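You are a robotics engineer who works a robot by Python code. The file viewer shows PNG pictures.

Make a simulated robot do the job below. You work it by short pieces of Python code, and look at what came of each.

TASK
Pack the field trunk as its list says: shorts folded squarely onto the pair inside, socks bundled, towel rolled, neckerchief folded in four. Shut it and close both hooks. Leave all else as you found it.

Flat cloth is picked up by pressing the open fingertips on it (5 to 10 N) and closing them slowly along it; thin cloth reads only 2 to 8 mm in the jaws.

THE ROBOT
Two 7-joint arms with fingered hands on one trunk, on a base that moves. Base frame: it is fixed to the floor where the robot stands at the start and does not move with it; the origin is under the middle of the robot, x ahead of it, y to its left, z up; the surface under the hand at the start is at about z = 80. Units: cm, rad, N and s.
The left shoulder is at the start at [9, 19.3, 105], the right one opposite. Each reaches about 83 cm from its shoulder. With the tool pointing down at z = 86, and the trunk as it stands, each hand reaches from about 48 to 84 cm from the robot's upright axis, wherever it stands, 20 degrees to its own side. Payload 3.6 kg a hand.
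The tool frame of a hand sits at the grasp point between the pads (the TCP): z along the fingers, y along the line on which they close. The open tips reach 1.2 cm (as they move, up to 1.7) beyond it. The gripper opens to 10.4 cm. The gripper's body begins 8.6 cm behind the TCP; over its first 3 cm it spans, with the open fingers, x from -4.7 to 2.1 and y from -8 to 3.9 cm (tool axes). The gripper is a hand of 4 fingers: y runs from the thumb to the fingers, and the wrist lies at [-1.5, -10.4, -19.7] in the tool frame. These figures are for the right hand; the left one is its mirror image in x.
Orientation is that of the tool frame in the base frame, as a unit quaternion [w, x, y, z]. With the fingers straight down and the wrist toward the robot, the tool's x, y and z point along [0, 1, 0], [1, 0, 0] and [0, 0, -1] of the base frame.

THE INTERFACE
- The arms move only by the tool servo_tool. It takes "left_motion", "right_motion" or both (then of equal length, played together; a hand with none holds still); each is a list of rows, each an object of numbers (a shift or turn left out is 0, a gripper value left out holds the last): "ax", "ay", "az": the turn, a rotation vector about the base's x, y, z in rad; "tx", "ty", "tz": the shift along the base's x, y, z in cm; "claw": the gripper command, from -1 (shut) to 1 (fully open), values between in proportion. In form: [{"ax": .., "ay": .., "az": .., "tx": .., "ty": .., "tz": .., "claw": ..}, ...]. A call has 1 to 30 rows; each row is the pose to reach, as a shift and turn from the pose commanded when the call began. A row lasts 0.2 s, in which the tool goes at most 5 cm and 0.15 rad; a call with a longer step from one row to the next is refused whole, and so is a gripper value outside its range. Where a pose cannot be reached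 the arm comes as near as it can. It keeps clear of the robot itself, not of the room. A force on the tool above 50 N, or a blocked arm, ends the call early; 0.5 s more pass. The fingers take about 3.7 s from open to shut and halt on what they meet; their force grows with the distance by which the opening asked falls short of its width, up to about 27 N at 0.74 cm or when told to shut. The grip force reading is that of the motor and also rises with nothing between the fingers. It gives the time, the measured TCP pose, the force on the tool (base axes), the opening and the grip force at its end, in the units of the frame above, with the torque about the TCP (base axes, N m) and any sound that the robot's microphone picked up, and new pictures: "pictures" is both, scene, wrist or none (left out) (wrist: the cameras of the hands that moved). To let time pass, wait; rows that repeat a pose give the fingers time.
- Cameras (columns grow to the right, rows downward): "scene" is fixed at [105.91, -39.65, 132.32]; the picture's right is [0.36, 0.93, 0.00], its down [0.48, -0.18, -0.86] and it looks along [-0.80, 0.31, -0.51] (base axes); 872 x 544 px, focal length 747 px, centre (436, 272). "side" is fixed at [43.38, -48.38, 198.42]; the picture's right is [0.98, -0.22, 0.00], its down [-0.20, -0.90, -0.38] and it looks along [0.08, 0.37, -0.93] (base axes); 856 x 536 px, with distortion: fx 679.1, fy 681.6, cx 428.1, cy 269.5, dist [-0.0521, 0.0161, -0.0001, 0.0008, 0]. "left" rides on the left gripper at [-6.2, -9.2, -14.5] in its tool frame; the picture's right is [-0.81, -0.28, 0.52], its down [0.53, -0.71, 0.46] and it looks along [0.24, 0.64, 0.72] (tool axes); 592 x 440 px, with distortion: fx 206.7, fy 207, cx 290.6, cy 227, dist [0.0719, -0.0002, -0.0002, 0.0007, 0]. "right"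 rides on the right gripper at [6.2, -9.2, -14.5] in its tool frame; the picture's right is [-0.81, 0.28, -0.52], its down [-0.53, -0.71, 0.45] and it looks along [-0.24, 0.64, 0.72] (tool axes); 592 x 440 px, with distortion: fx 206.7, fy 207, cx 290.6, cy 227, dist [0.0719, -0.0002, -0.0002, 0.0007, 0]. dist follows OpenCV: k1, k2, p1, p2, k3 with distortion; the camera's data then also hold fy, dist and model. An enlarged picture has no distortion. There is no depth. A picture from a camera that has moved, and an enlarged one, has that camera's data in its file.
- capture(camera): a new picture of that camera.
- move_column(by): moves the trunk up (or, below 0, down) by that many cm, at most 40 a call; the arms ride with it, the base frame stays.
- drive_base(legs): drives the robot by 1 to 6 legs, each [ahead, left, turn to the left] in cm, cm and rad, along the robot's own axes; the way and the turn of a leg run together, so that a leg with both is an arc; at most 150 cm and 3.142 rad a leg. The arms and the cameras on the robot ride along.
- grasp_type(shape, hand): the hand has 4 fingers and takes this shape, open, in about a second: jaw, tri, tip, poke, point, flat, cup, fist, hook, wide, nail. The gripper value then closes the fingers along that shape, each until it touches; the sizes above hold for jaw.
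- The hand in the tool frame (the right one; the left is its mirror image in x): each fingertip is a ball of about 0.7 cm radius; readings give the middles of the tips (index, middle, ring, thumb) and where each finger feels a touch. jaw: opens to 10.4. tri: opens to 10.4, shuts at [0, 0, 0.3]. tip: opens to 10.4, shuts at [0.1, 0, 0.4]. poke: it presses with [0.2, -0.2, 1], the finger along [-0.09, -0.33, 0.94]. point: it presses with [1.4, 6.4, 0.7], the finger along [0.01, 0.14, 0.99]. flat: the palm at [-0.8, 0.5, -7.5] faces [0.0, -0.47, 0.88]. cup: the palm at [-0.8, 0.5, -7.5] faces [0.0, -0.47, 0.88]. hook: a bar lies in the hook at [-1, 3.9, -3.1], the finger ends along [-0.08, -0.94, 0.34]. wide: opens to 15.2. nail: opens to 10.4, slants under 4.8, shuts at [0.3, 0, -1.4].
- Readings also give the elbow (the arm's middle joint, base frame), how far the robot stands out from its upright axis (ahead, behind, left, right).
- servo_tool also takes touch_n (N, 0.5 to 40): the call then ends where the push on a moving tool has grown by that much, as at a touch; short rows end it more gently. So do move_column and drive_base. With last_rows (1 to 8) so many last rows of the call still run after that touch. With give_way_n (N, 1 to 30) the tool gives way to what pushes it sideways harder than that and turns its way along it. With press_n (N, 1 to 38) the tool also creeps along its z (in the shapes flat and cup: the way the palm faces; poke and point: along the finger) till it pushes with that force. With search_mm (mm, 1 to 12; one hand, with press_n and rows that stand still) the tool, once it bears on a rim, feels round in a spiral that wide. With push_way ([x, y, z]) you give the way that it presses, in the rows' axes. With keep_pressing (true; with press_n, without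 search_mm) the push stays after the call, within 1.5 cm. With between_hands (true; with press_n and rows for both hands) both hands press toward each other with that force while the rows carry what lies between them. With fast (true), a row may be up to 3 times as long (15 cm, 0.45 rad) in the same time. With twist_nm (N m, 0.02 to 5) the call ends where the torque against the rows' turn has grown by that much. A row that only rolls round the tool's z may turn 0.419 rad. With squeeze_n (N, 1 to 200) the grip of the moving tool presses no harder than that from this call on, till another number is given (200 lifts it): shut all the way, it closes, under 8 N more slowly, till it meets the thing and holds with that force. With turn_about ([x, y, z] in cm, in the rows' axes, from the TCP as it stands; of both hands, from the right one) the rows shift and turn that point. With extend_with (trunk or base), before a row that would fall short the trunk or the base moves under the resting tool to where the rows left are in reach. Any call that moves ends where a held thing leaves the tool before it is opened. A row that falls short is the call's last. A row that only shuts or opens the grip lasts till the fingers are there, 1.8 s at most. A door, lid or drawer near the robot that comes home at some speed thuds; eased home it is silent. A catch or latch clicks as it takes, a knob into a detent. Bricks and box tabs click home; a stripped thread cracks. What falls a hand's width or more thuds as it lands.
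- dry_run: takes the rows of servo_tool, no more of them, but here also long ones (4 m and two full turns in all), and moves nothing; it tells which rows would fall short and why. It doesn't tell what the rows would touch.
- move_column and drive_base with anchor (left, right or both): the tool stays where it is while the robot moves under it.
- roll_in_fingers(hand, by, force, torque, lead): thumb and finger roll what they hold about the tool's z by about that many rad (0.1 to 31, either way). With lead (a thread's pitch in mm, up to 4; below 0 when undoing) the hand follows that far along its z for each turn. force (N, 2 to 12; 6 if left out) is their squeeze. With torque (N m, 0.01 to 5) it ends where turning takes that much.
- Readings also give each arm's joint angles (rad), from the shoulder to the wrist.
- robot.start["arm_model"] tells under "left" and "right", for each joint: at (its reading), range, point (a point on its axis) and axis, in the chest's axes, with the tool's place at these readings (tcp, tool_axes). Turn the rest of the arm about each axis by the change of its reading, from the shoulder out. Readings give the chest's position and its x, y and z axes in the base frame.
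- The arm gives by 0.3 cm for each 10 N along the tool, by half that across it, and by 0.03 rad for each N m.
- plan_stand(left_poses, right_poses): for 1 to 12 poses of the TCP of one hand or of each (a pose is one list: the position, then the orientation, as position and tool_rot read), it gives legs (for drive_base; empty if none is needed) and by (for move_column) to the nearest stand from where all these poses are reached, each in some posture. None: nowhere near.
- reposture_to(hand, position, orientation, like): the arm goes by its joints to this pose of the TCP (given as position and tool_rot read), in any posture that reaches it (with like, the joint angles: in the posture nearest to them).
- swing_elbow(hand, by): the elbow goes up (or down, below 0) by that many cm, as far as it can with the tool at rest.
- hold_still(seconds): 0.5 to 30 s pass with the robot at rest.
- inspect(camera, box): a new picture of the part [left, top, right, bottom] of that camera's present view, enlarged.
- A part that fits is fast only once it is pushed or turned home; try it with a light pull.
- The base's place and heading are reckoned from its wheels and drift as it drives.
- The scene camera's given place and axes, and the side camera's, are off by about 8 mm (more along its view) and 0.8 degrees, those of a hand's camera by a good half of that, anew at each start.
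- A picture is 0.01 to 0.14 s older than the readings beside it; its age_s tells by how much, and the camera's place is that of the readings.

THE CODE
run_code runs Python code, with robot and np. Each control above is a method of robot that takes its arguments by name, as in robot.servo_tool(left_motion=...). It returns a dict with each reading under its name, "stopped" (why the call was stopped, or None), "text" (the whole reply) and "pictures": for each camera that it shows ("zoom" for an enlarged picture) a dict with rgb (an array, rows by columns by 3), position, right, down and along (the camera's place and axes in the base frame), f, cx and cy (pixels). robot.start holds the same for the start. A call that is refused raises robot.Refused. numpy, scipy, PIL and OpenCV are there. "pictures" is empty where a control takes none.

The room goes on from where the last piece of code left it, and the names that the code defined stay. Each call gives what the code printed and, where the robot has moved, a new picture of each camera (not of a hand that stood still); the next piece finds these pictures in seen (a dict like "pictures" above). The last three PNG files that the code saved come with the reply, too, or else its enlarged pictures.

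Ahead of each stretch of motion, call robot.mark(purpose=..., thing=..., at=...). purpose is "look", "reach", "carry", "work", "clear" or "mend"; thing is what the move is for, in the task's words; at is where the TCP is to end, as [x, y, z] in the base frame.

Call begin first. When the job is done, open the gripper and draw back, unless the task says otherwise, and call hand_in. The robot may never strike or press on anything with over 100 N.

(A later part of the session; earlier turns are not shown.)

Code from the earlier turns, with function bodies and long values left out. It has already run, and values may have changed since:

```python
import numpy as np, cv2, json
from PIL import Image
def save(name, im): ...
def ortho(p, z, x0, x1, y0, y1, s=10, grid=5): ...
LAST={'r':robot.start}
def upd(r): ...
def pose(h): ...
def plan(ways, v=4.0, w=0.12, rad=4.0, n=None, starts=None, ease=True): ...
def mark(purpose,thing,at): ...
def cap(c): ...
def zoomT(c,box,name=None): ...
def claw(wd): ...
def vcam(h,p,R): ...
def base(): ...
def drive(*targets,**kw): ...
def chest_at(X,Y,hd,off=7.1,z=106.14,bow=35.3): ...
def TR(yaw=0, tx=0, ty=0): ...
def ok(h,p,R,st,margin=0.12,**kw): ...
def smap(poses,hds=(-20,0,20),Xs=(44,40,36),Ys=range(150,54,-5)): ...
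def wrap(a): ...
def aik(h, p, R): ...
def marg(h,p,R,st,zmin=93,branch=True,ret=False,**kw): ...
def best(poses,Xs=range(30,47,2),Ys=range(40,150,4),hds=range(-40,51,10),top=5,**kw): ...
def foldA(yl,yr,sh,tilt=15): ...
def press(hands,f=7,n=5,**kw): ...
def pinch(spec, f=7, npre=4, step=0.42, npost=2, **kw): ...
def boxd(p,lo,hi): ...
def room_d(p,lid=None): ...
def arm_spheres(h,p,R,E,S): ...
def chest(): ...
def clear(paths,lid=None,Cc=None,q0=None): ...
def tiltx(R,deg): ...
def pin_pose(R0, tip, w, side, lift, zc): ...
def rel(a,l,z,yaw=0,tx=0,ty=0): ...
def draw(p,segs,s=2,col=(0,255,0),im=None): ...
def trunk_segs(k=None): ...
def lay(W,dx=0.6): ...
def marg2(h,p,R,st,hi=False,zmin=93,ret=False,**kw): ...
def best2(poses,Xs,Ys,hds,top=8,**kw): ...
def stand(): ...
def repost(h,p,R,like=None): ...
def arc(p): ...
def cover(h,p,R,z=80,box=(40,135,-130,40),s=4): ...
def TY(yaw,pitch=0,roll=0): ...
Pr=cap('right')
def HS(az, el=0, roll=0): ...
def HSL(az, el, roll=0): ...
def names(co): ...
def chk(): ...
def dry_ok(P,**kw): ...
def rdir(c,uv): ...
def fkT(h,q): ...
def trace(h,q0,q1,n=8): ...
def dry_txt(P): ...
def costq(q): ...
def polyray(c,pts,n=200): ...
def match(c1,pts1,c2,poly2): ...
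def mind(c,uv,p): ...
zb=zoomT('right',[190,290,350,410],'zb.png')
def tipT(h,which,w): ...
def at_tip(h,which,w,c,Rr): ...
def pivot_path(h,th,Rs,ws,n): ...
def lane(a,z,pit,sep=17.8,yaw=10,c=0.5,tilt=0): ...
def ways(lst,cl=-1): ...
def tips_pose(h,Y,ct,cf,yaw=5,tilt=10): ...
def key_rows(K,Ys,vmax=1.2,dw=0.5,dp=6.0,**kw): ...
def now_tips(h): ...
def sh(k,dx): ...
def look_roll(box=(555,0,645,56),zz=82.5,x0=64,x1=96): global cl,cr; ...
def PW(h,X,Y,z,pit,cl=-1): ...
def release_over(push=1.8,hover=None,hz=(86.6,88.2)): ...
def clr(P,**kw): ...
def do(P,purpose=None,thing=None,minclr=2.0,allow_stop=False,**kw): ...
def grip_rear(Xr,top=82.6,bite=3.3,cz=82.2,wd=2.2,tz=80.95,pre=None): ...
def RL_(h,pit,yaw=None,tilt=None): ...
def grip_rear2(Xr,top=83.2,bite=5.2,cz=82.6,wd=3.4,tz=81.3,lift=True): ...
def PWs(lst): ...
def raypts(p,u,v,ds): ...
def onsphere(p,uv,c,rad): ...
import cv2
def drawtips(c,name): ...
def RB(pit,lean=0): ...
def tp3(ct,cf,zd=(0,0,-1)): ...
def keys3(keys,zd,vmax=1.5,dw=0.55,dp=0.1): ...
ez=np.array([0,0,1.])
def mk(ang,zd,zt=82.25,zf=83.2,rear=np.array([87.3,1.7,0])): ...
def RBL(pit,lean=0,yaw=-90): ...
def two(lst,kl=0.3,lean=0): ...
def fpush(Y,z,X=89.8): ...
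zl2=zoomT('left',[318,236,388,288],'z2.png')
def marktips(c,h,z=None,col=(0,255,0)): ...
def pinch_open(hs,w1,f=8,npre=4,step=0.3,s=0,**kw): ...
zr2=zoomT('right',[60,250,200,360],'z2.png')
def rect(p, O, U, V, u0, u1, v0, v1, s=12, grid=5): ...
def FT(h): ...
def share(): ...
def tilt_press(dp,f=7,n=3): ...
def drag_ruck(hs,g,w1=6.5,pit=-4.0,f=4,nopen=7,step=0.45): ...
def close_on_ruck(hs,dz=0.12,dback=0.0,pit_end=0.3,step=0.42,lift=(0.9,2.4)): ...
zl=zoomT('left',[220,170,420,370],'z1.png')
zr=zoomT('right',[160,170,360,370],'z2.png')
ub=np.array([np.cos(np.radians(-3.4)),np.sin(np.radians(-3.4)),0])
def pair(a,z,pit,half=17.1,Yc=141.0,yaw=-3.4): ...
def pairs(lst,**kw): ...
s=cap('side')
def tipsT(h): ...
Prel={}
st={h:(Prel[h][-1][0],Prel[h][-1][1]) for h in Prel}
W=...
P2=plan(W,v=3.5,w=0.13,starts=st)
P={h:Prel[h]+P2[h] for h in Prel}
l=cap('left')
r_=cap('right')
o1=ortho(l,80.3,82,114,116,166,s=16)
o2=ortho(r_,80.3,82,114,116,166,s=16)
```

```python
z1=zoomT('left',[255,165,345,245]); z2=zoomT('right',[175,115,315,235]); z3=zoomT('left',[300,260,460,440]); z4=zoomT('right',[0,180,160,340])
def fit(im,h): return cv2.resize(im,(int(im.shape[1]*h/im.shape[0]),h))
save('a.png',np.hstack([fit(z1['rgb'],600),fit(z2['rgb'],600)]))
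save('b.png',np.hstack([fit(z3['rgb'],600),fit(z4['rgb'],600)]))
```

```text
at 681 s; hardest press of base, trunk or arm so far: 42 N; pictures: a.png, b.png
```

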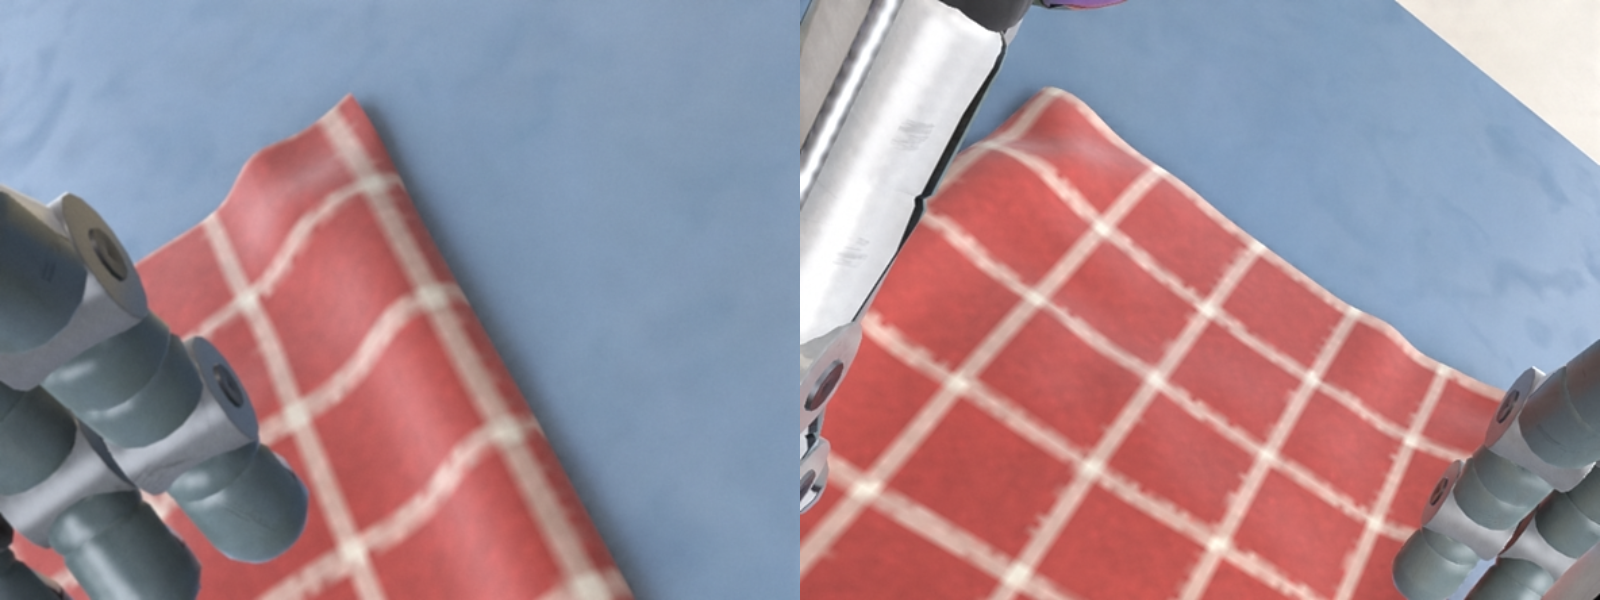

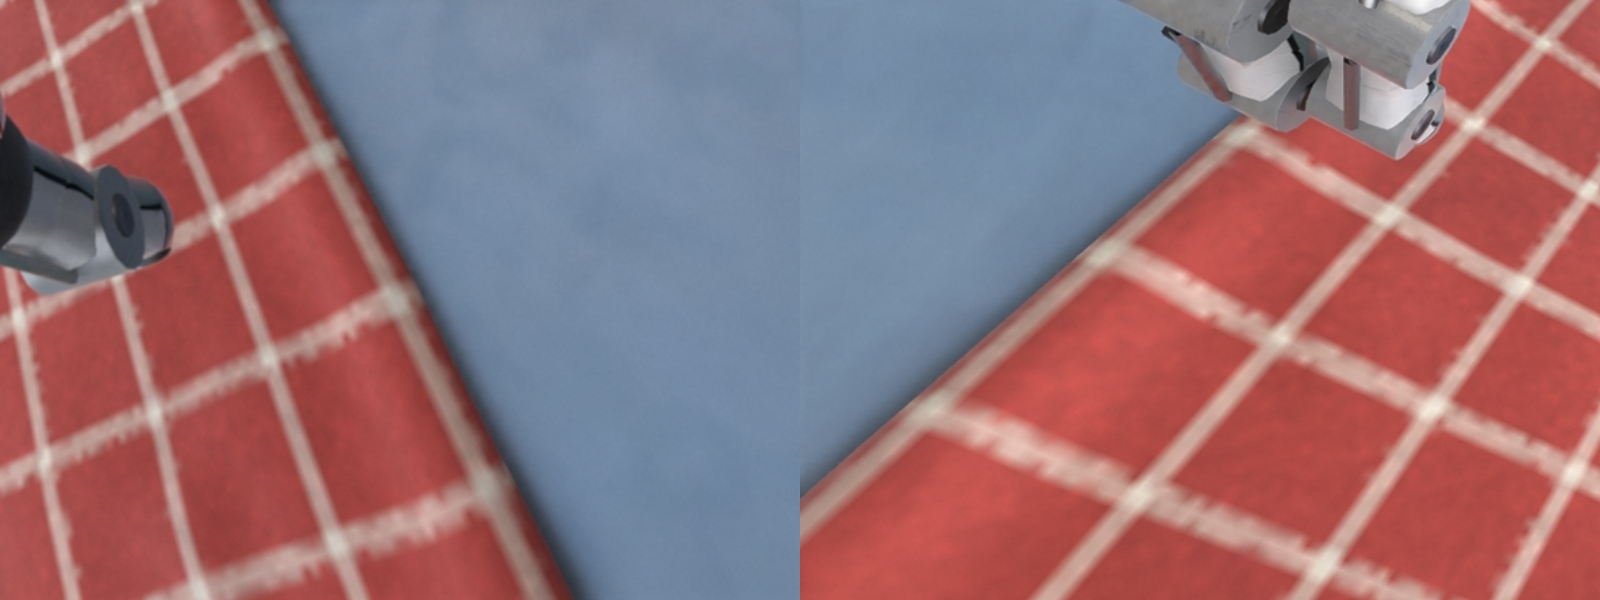

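```python
import os
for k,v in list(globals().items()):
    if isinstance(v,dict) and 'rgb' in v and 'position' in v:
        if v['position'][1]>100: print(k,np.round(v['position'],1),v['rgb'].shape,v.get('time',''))
print(sorted([(int(os.path.getmtime(f)),f) for f in os.listdir('.') if f.endswith('.png')])[-12:])
```

```text
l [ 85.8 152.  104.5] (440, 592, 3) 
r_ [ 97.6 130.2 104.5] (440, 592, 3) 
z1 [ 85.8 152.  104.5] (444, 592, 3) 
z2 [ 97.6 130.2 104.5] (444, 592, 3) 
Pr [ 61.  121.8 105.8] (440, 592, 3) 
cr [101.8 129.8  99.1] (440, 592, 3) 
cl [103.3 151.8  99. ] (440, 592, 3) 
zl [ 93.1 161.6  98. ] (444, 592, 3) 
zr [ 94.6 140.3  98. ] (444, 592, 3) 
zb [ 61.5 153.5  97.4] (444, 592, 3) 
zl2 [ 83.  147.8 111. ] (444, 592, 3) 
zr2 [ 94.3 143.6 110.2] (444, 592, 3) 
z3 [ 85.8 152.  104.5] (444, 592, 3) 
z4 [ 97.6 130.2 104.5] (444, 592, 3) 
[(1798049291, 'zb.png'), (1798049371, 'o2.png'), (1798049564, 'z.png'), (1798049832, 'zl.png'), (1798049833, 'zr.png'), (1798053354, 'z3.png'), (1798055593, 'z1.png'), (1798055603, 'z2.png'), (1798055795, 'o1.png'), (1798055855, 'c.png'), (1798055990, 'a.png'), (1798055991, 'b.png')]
at 681 s; hardest press of base, trunk or arm so far: 42 N; pictures: none, as the robot has not moved
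```

```python
oo=[ortho(p,80.3,72,120,116,168,s=11) for p in (Pr,zb,zl2,zr2,zl,zr)]
save('a.png',np.vstack([np.hstack(oo[:3]),np.hstack(oo[3:])]))
```

```text
at 681 s; hardest press of base, trunk or arm so far: 42 N; pictures: a.png
```

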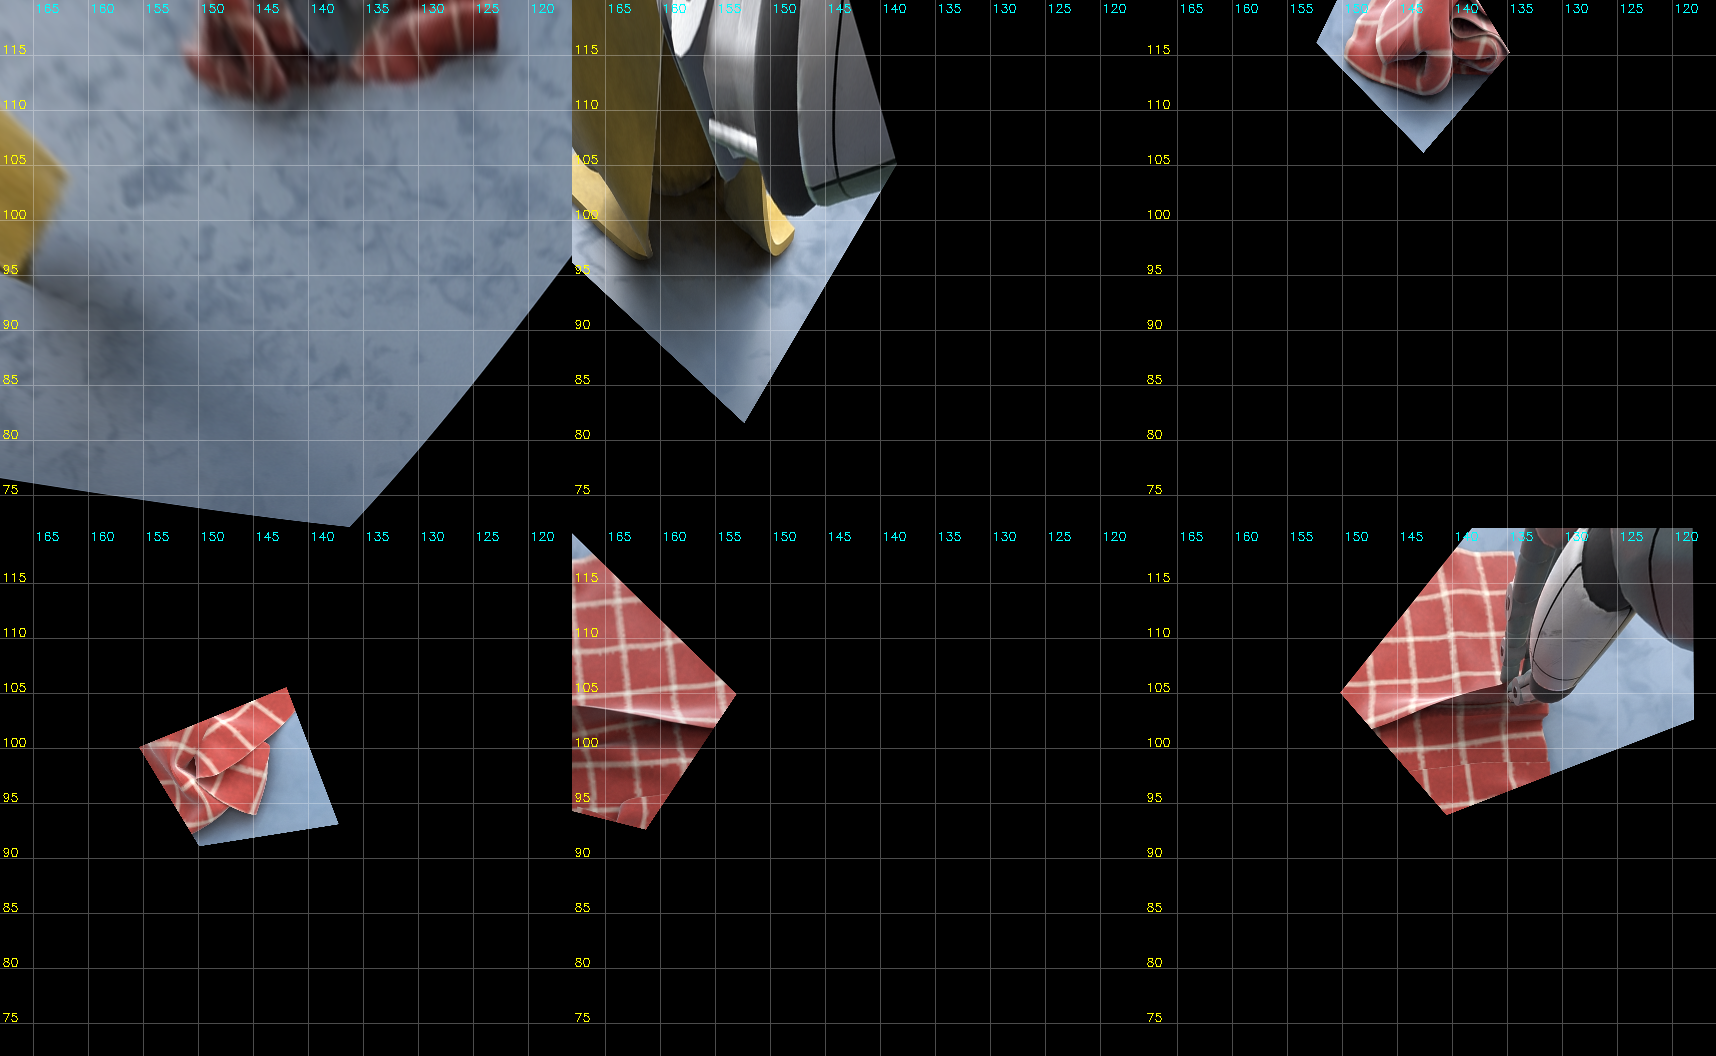

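```python
ims=[np.array(Image.open(f).convert('RGB')) for f in ('z3.png','z1.png','z2.png','o1.png')]
print([i.shape for i in ims])
def fitw(im,w): return cv2.resize(im,(w,int(im.shape[0]*w/im.shape[1])))
save('a.png',np.vstack([fitw(i,900) for i in ims[:2]])); save('b.png',np.vstack([fitw(i,900) for i in ims[2:]]))
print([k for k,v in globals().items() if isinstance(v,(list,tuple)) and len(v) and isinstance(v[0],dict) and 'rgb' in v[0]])
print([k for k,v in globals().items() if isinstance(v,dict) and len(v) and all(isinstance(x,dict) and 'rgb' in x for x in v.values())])
```

```text
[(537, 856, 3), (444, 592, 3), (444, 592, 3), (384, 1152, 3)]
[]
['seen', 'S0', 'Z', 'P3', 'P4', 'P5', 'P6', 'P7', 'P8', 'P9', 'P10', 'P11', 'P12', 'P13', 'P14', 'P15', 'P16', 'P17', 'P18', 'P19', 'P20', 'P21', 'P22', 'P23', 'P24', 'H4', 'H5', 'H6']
at 681 s; hardest press of base, trunk or arm so far: 42 N; pictures: a.png, b.png
```

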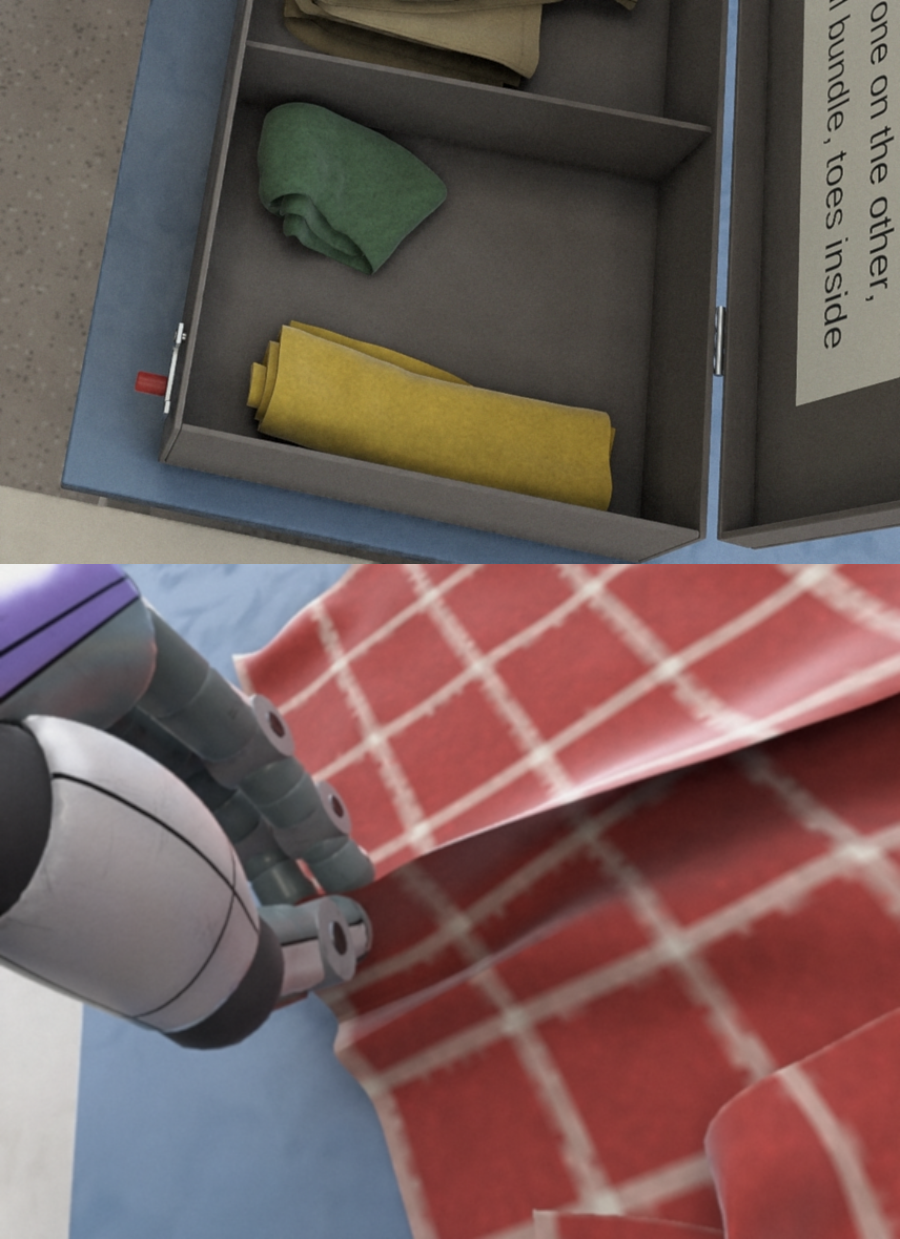

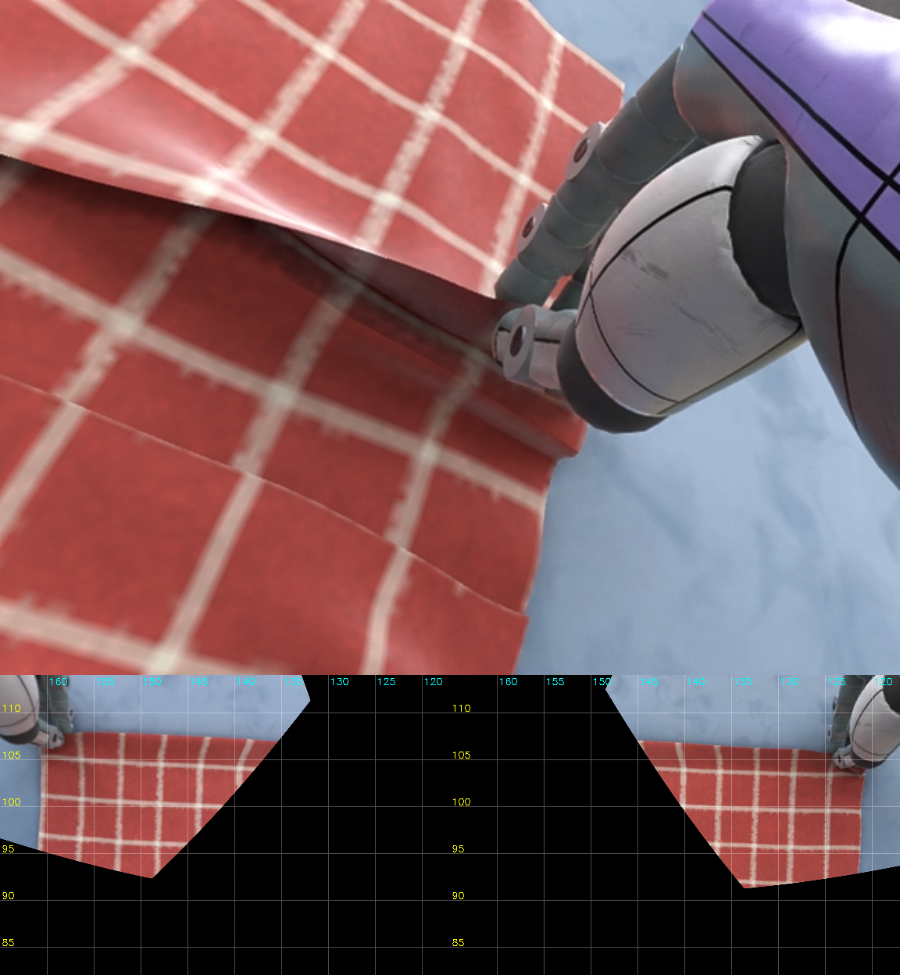

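```python
zs=[zoomT('left',[270,170,310,200]),zoomT('left',[375,335,425,372]),zoomT('right',[195,125,240,159]),zoomT('right',[0,250,60,295])]
zs=[cv2.resize(z['rgb'],(800,600),interpolation=cv2.INTER_CUBIC) for z in zs]
save('a.png',np.vstack([np.hstack(zs[:2]),np.hstack(zs[2:])]))
z5=zoomT('right',[250,165,310,210]); z6=zoomT('left',[235,175,295,290])
save('b.png',np.hstack([fit(z5['rgb'],600),fit(z6['rgb'],600)]))
```

```text
at 681 s; hardest press of base, trunk or arm so far: 42 N; pictures: a.png, b.png
```

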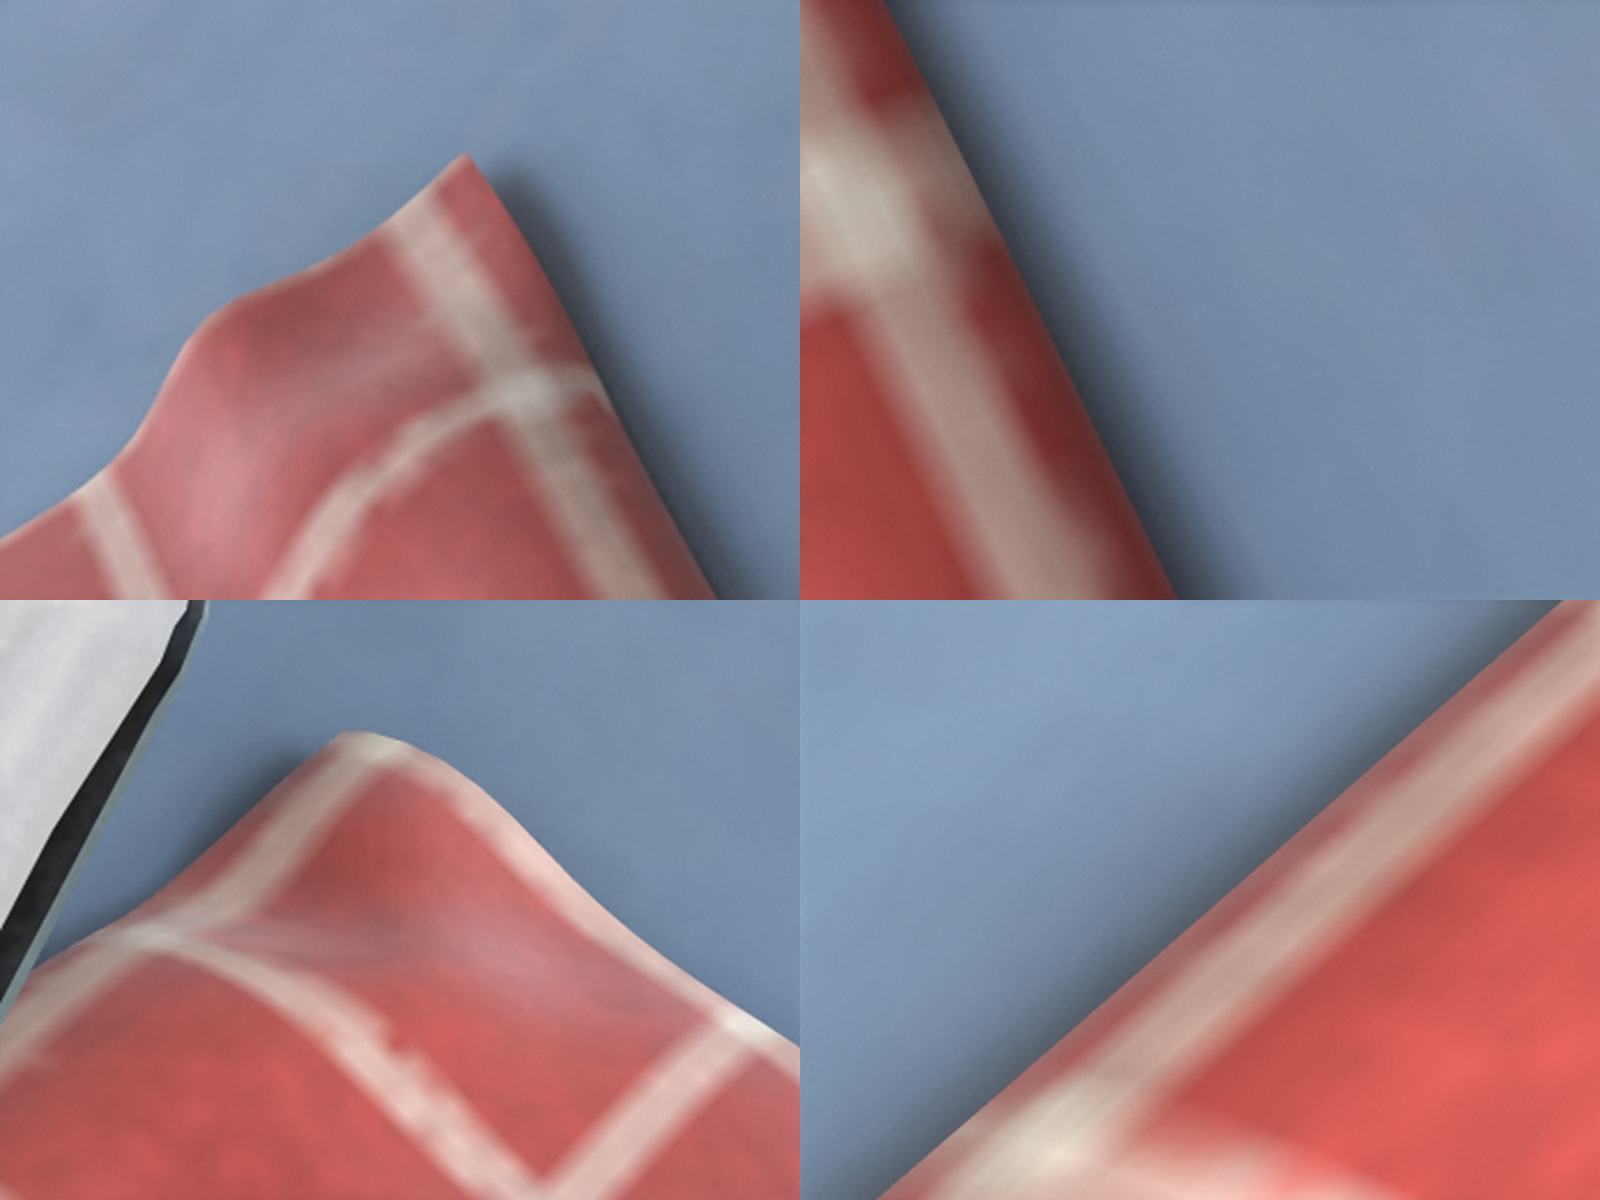

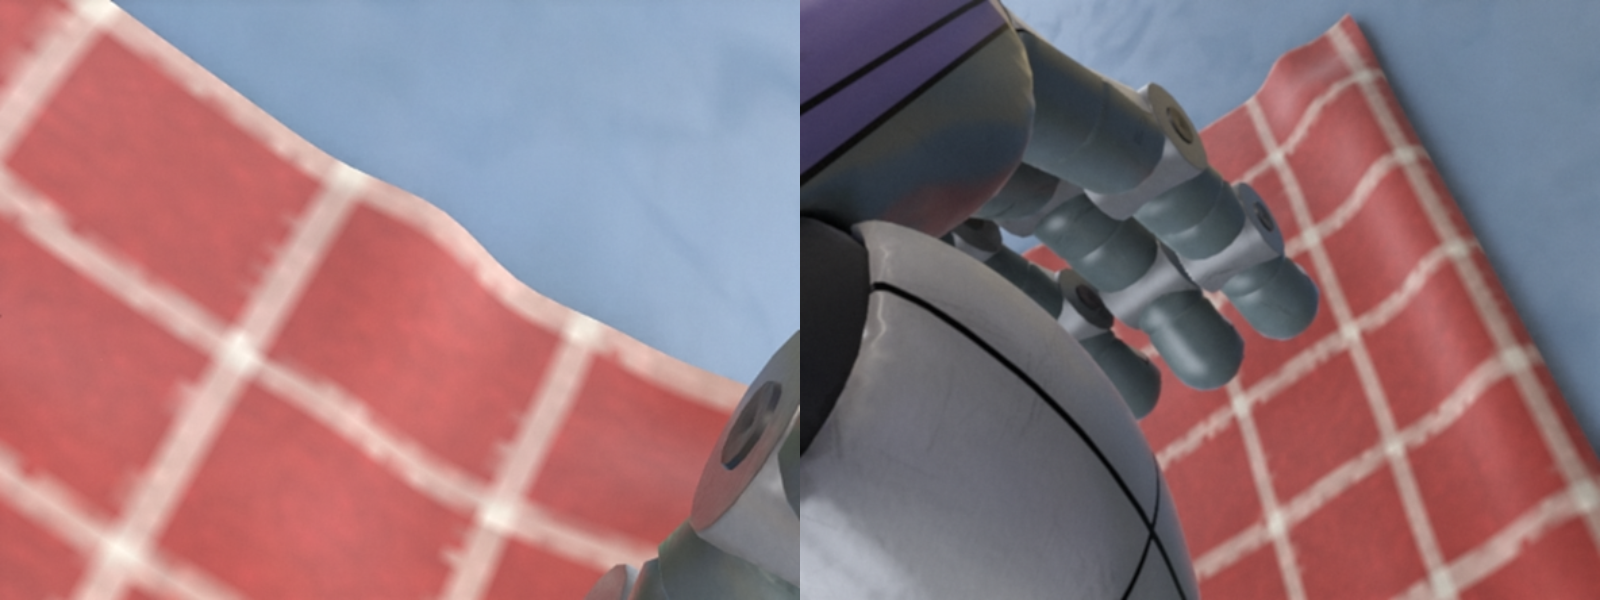

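```python
RL=TY(-68,-6); RR=TY(62,-6)
pl=at_tip('left','mid',5.0,[103.0,152.0,81.45],RL); pr=at_tip('right','mid',5.0,[101.8,130.0,81.45],RR)
print(pl,pr,marg2('left',pl+ub*5,RL,stand()),marg2('right',pr+ub*5,RR,stand()))
P=plan({'left':[(pl+[-1.5,-1,5],RL,claw(5.0)),(pl,RL,claw(5.0))],'right':[(pr+[0,1,5],RR,claw(5.0)),(pr,RR,claw(5.0))]},v=2.6,w=0.12)
do(P,'mend','neckerchief',squeeze_n=9)
F0={h:FT(h) for h in ('left','right')}
l0=cap('left'); r0=cap('right')
save('b.png',np.vstack([ortho(l0,80.6,84,114,116,166,s=16),ortho(r0,80.6,84,114,116,166,s=16)]))
```

```text
[101.59 154.82  82.16] [100.1  127.34  82.16] 0.87 0.84
L T [101.57 154.87  82.15] y [ 0.37 -0.92 -0.1 ] z [-0.04  0.09 -0.99] F [-0.18 -0.08 -1.  ] w 4.92 ff 0.2 q [ 2.05  0.69 -1.45  1.53  1.64 -1.08 -0.34]
R T [100.09 127.36  82.13] y [ 0.47  0.88 -0.11] z [-0.05 -0.09 -0.99] F [ 0.66 -1.46  0.  ] w 5.02 ff 0.0 q [ 2.06  0.86 -1.45  1.49  1.77 -1.12 -0.57]
t 683.6 base T [ 43.01 149.12] hd -3.4 chest [ 50.06 148.51 106.46] bow 35.2 col [-28.2, 25.4]
   > left joints allow a turn about the tool's z of: [1.396, -3.316]
   > right joints allow a turn about the tool's z of: [3.665, -1.396]
   > hardest press of base, trunk or arm so far: 42 N
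   > stops so far: 1
at 684 s; hardest press of base, trunk or arm so far: 42 N; pictures: scene, right, left, side, b.png
```

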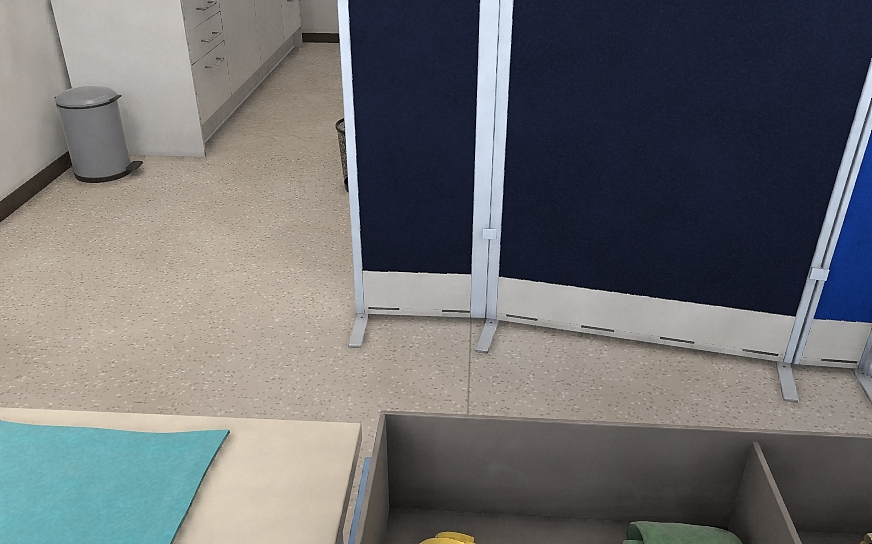

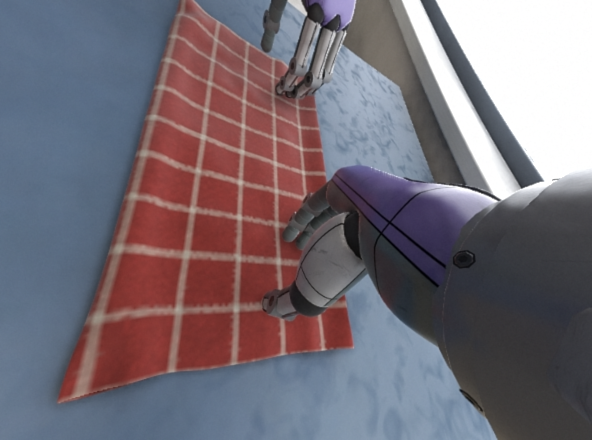

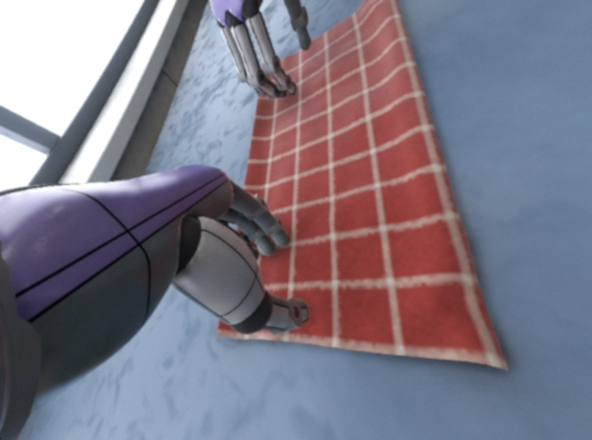

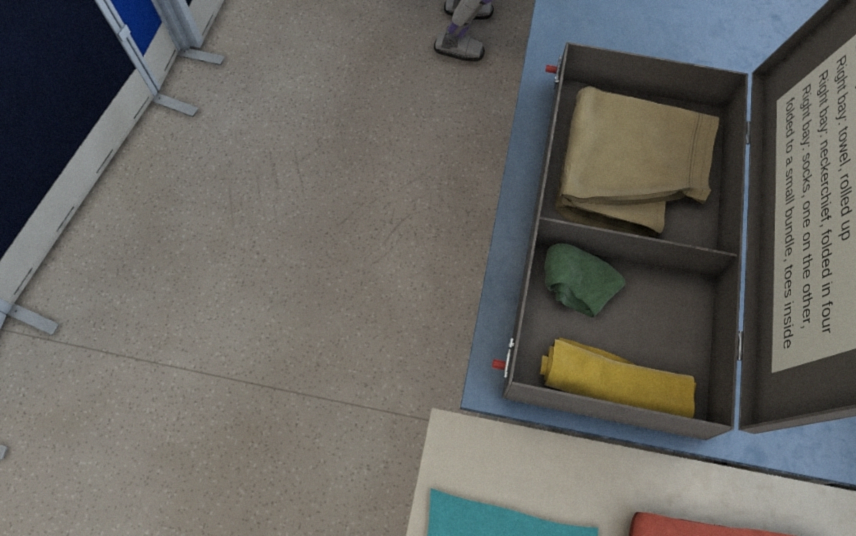

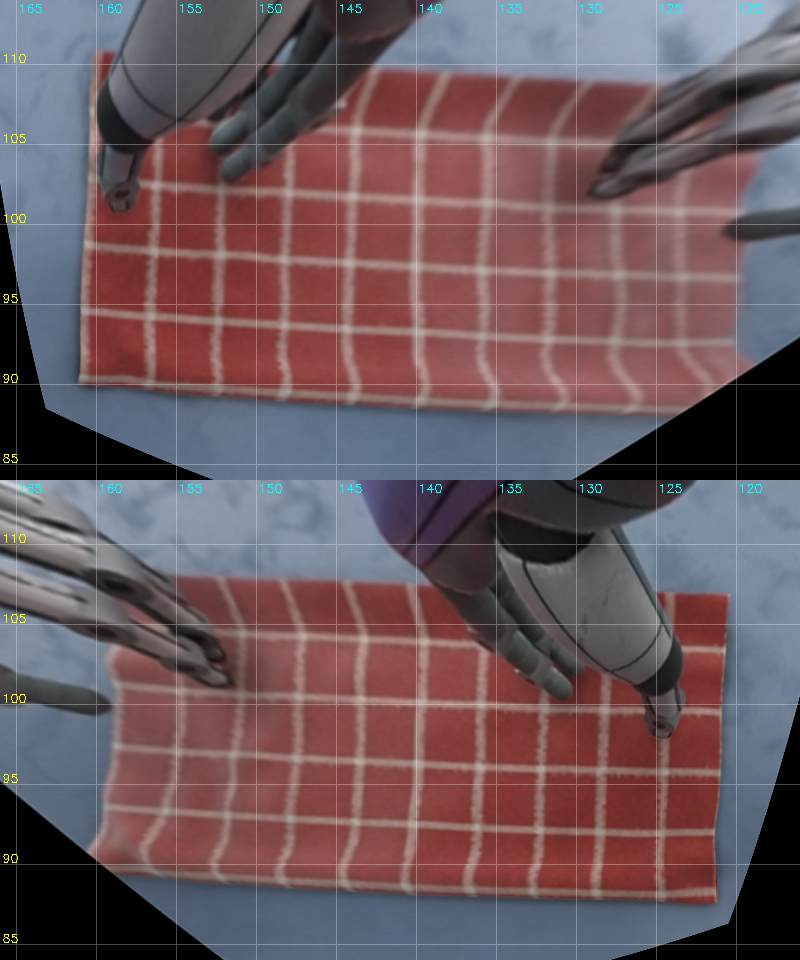

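```python
za=zoomT('right',[45,335,205,425]); zb_=zoomT('right',[215,305,375,395]); zc=zoomT('left',[375,315,525,399]); zd=zoomT('left',[205,300,355,384])
zs=[cv2.resize(z['rgb'],(850,478),interpolation=cv2.INTER_CUBIC) for z in (za,zb_,zc,zd)]
save('a.png',np.vstack([np.hstack(zs[:2]),np.hstack(zs[2:])]))
```

```text
at 684 s; hardest press of base, trunk or arm so far: 42 N; pictures: a.png
```

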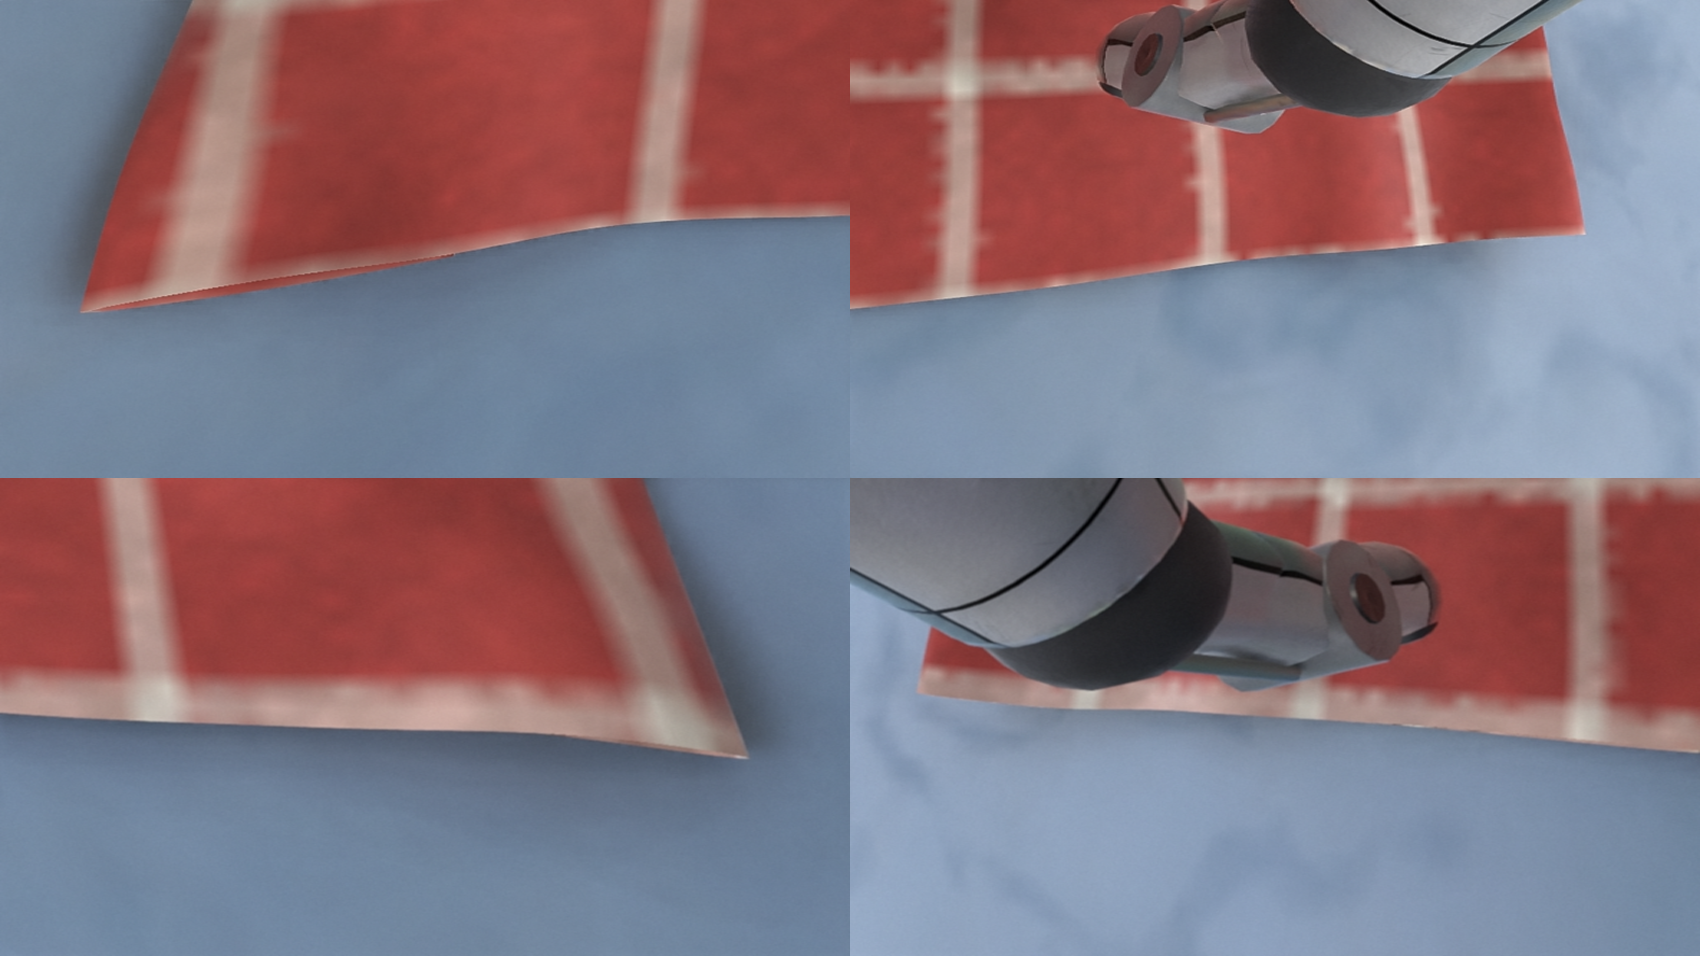

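```python
pl2=pose('left')[0]-ub*4.1; pr2=pose('right')[0]-ub*4.1
P={}
for h,Rk,pe in (('left',RL,pl2),('right',RR,pr2)):
    p0=pose(h)[0]
    P[h]=[(p0+(pe-p0)*s_+ez*zz,Rk,claw(5.0)) for s_,zz in ((0.05,0.7),(0.3,1.2),(0.65,1.1),(0.92,0.5),(1,-0.1),(1,-0.35))]
do(P,'mend','neckerchief')
F0={h:FT(h) for h in ('left','right')}
l0=cap('left'); r0=cap('right')
P={h:[(pose(h)[0]+ub*d,pose(h)[1],claw(5.0)) for d in (0,0,0,0,0.2,0.6,1.1,1.6,2.0,2.2)] for h in ('left','right')}
do(P,press_n=3,allow_stop=True); share()
l=cap('left'); r_=cap('right')
save('b.png',np.vstack([np.hstack([ortho(a,80.6,84,116,116,166,s=16) for a in (l0,l)]),np.hstack([ortho(a,80.6,84,116,116,166,s=16) for a in (r0,r_)])]))
```

```text
L T [ 97.46 155.16  81.81] y [ 0.37 -0.92 -0.1 ] z [-0.04  0.09 -0.99] F [-0.05 -0.13 -0.9 ] w 4.92 ff 0.0 q [ 2.05  0.79 -1.48  1.74  1.58 -1.05 -0.21]
R T [ 95.99 127.6   81.82] y [ 0.47  0.88 -0.11] z [-0.05 -0.09 -0.99] F [ 0.52 -1.63 -0.1 ] w 5.02 ff 0.0 q [ 2.03  0.97 -1.45  1.7   1.72 -1.09 -0.47]
t 685.0 base T [ 43.01 149.12] hd -3.4 chest [ 50.05 148.51 106.53] bow 35.1 col [-28.2, 25.4]
   > left joints allow a turn about the tool's z of: [2.618, -3.142]
   > right joints allow a turn about the tool's z of: [3.316, -2.443]
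   > hardest press of base, trunk or arm so far: 42 N
   > stops so far: 1
L T [ 99.6  154.97  81.57] y [ 0.38 -0.92 -0.1 ] z [-0.03  0.09 -0.99] F [-1.66  0.02  3.5 ] w 5.04 ff 0.1 q [ 2.04  0.74 -1.47  1.64  1.6  -1.05 -0.27]
R T [ 98.11 127.45  81.5 ] y [ 0.47  0.88 -0.1 ] z [-0.05 -0.09 -0.99] F [-0.24 -1.65  4.3 ] w 5.04 ff 0.0 q [ 2.02  0.91 -1.44  1.59  1.74 -1.1  -0.53]
t 687.3 base T [ 43.01 149.12] hd -3.4 chest [ 50.   148.52 106.54] bow 35.1 col [-28.2, 25.4]
   > left joints allow a turn about the tool's z of: [1.745, -3.491]
   > right joints allow a turn about the tool's z of: [3.491, -2.269]
   > hardest press of base, trunk or arm so far: 42 N
   > stops so far: 1
left F [-1.6  0.2  4.4] centre of pressure in tool x,y (cm) [1.1  4.14] [[-0.57, 3.15, 0.34], [1.06, 3.14, 0.46], [2.57, 3.3, 0.01], [0.03, -3.31, 0.26]]
right F [-0.8 -0.   4.4] centre of pressure in tool x,y (cm) [0.45 2.72] [[0.68, 3.17, 0.44], [-1.09, 3.16, 0.41], [-2.66, 3.28, -0.03], [0.0, -3.29, 0.28]]
at 688 s; hardest press of base, trunk or arm so far: 42 N; pictures: scene, right, left, side, b.png
```

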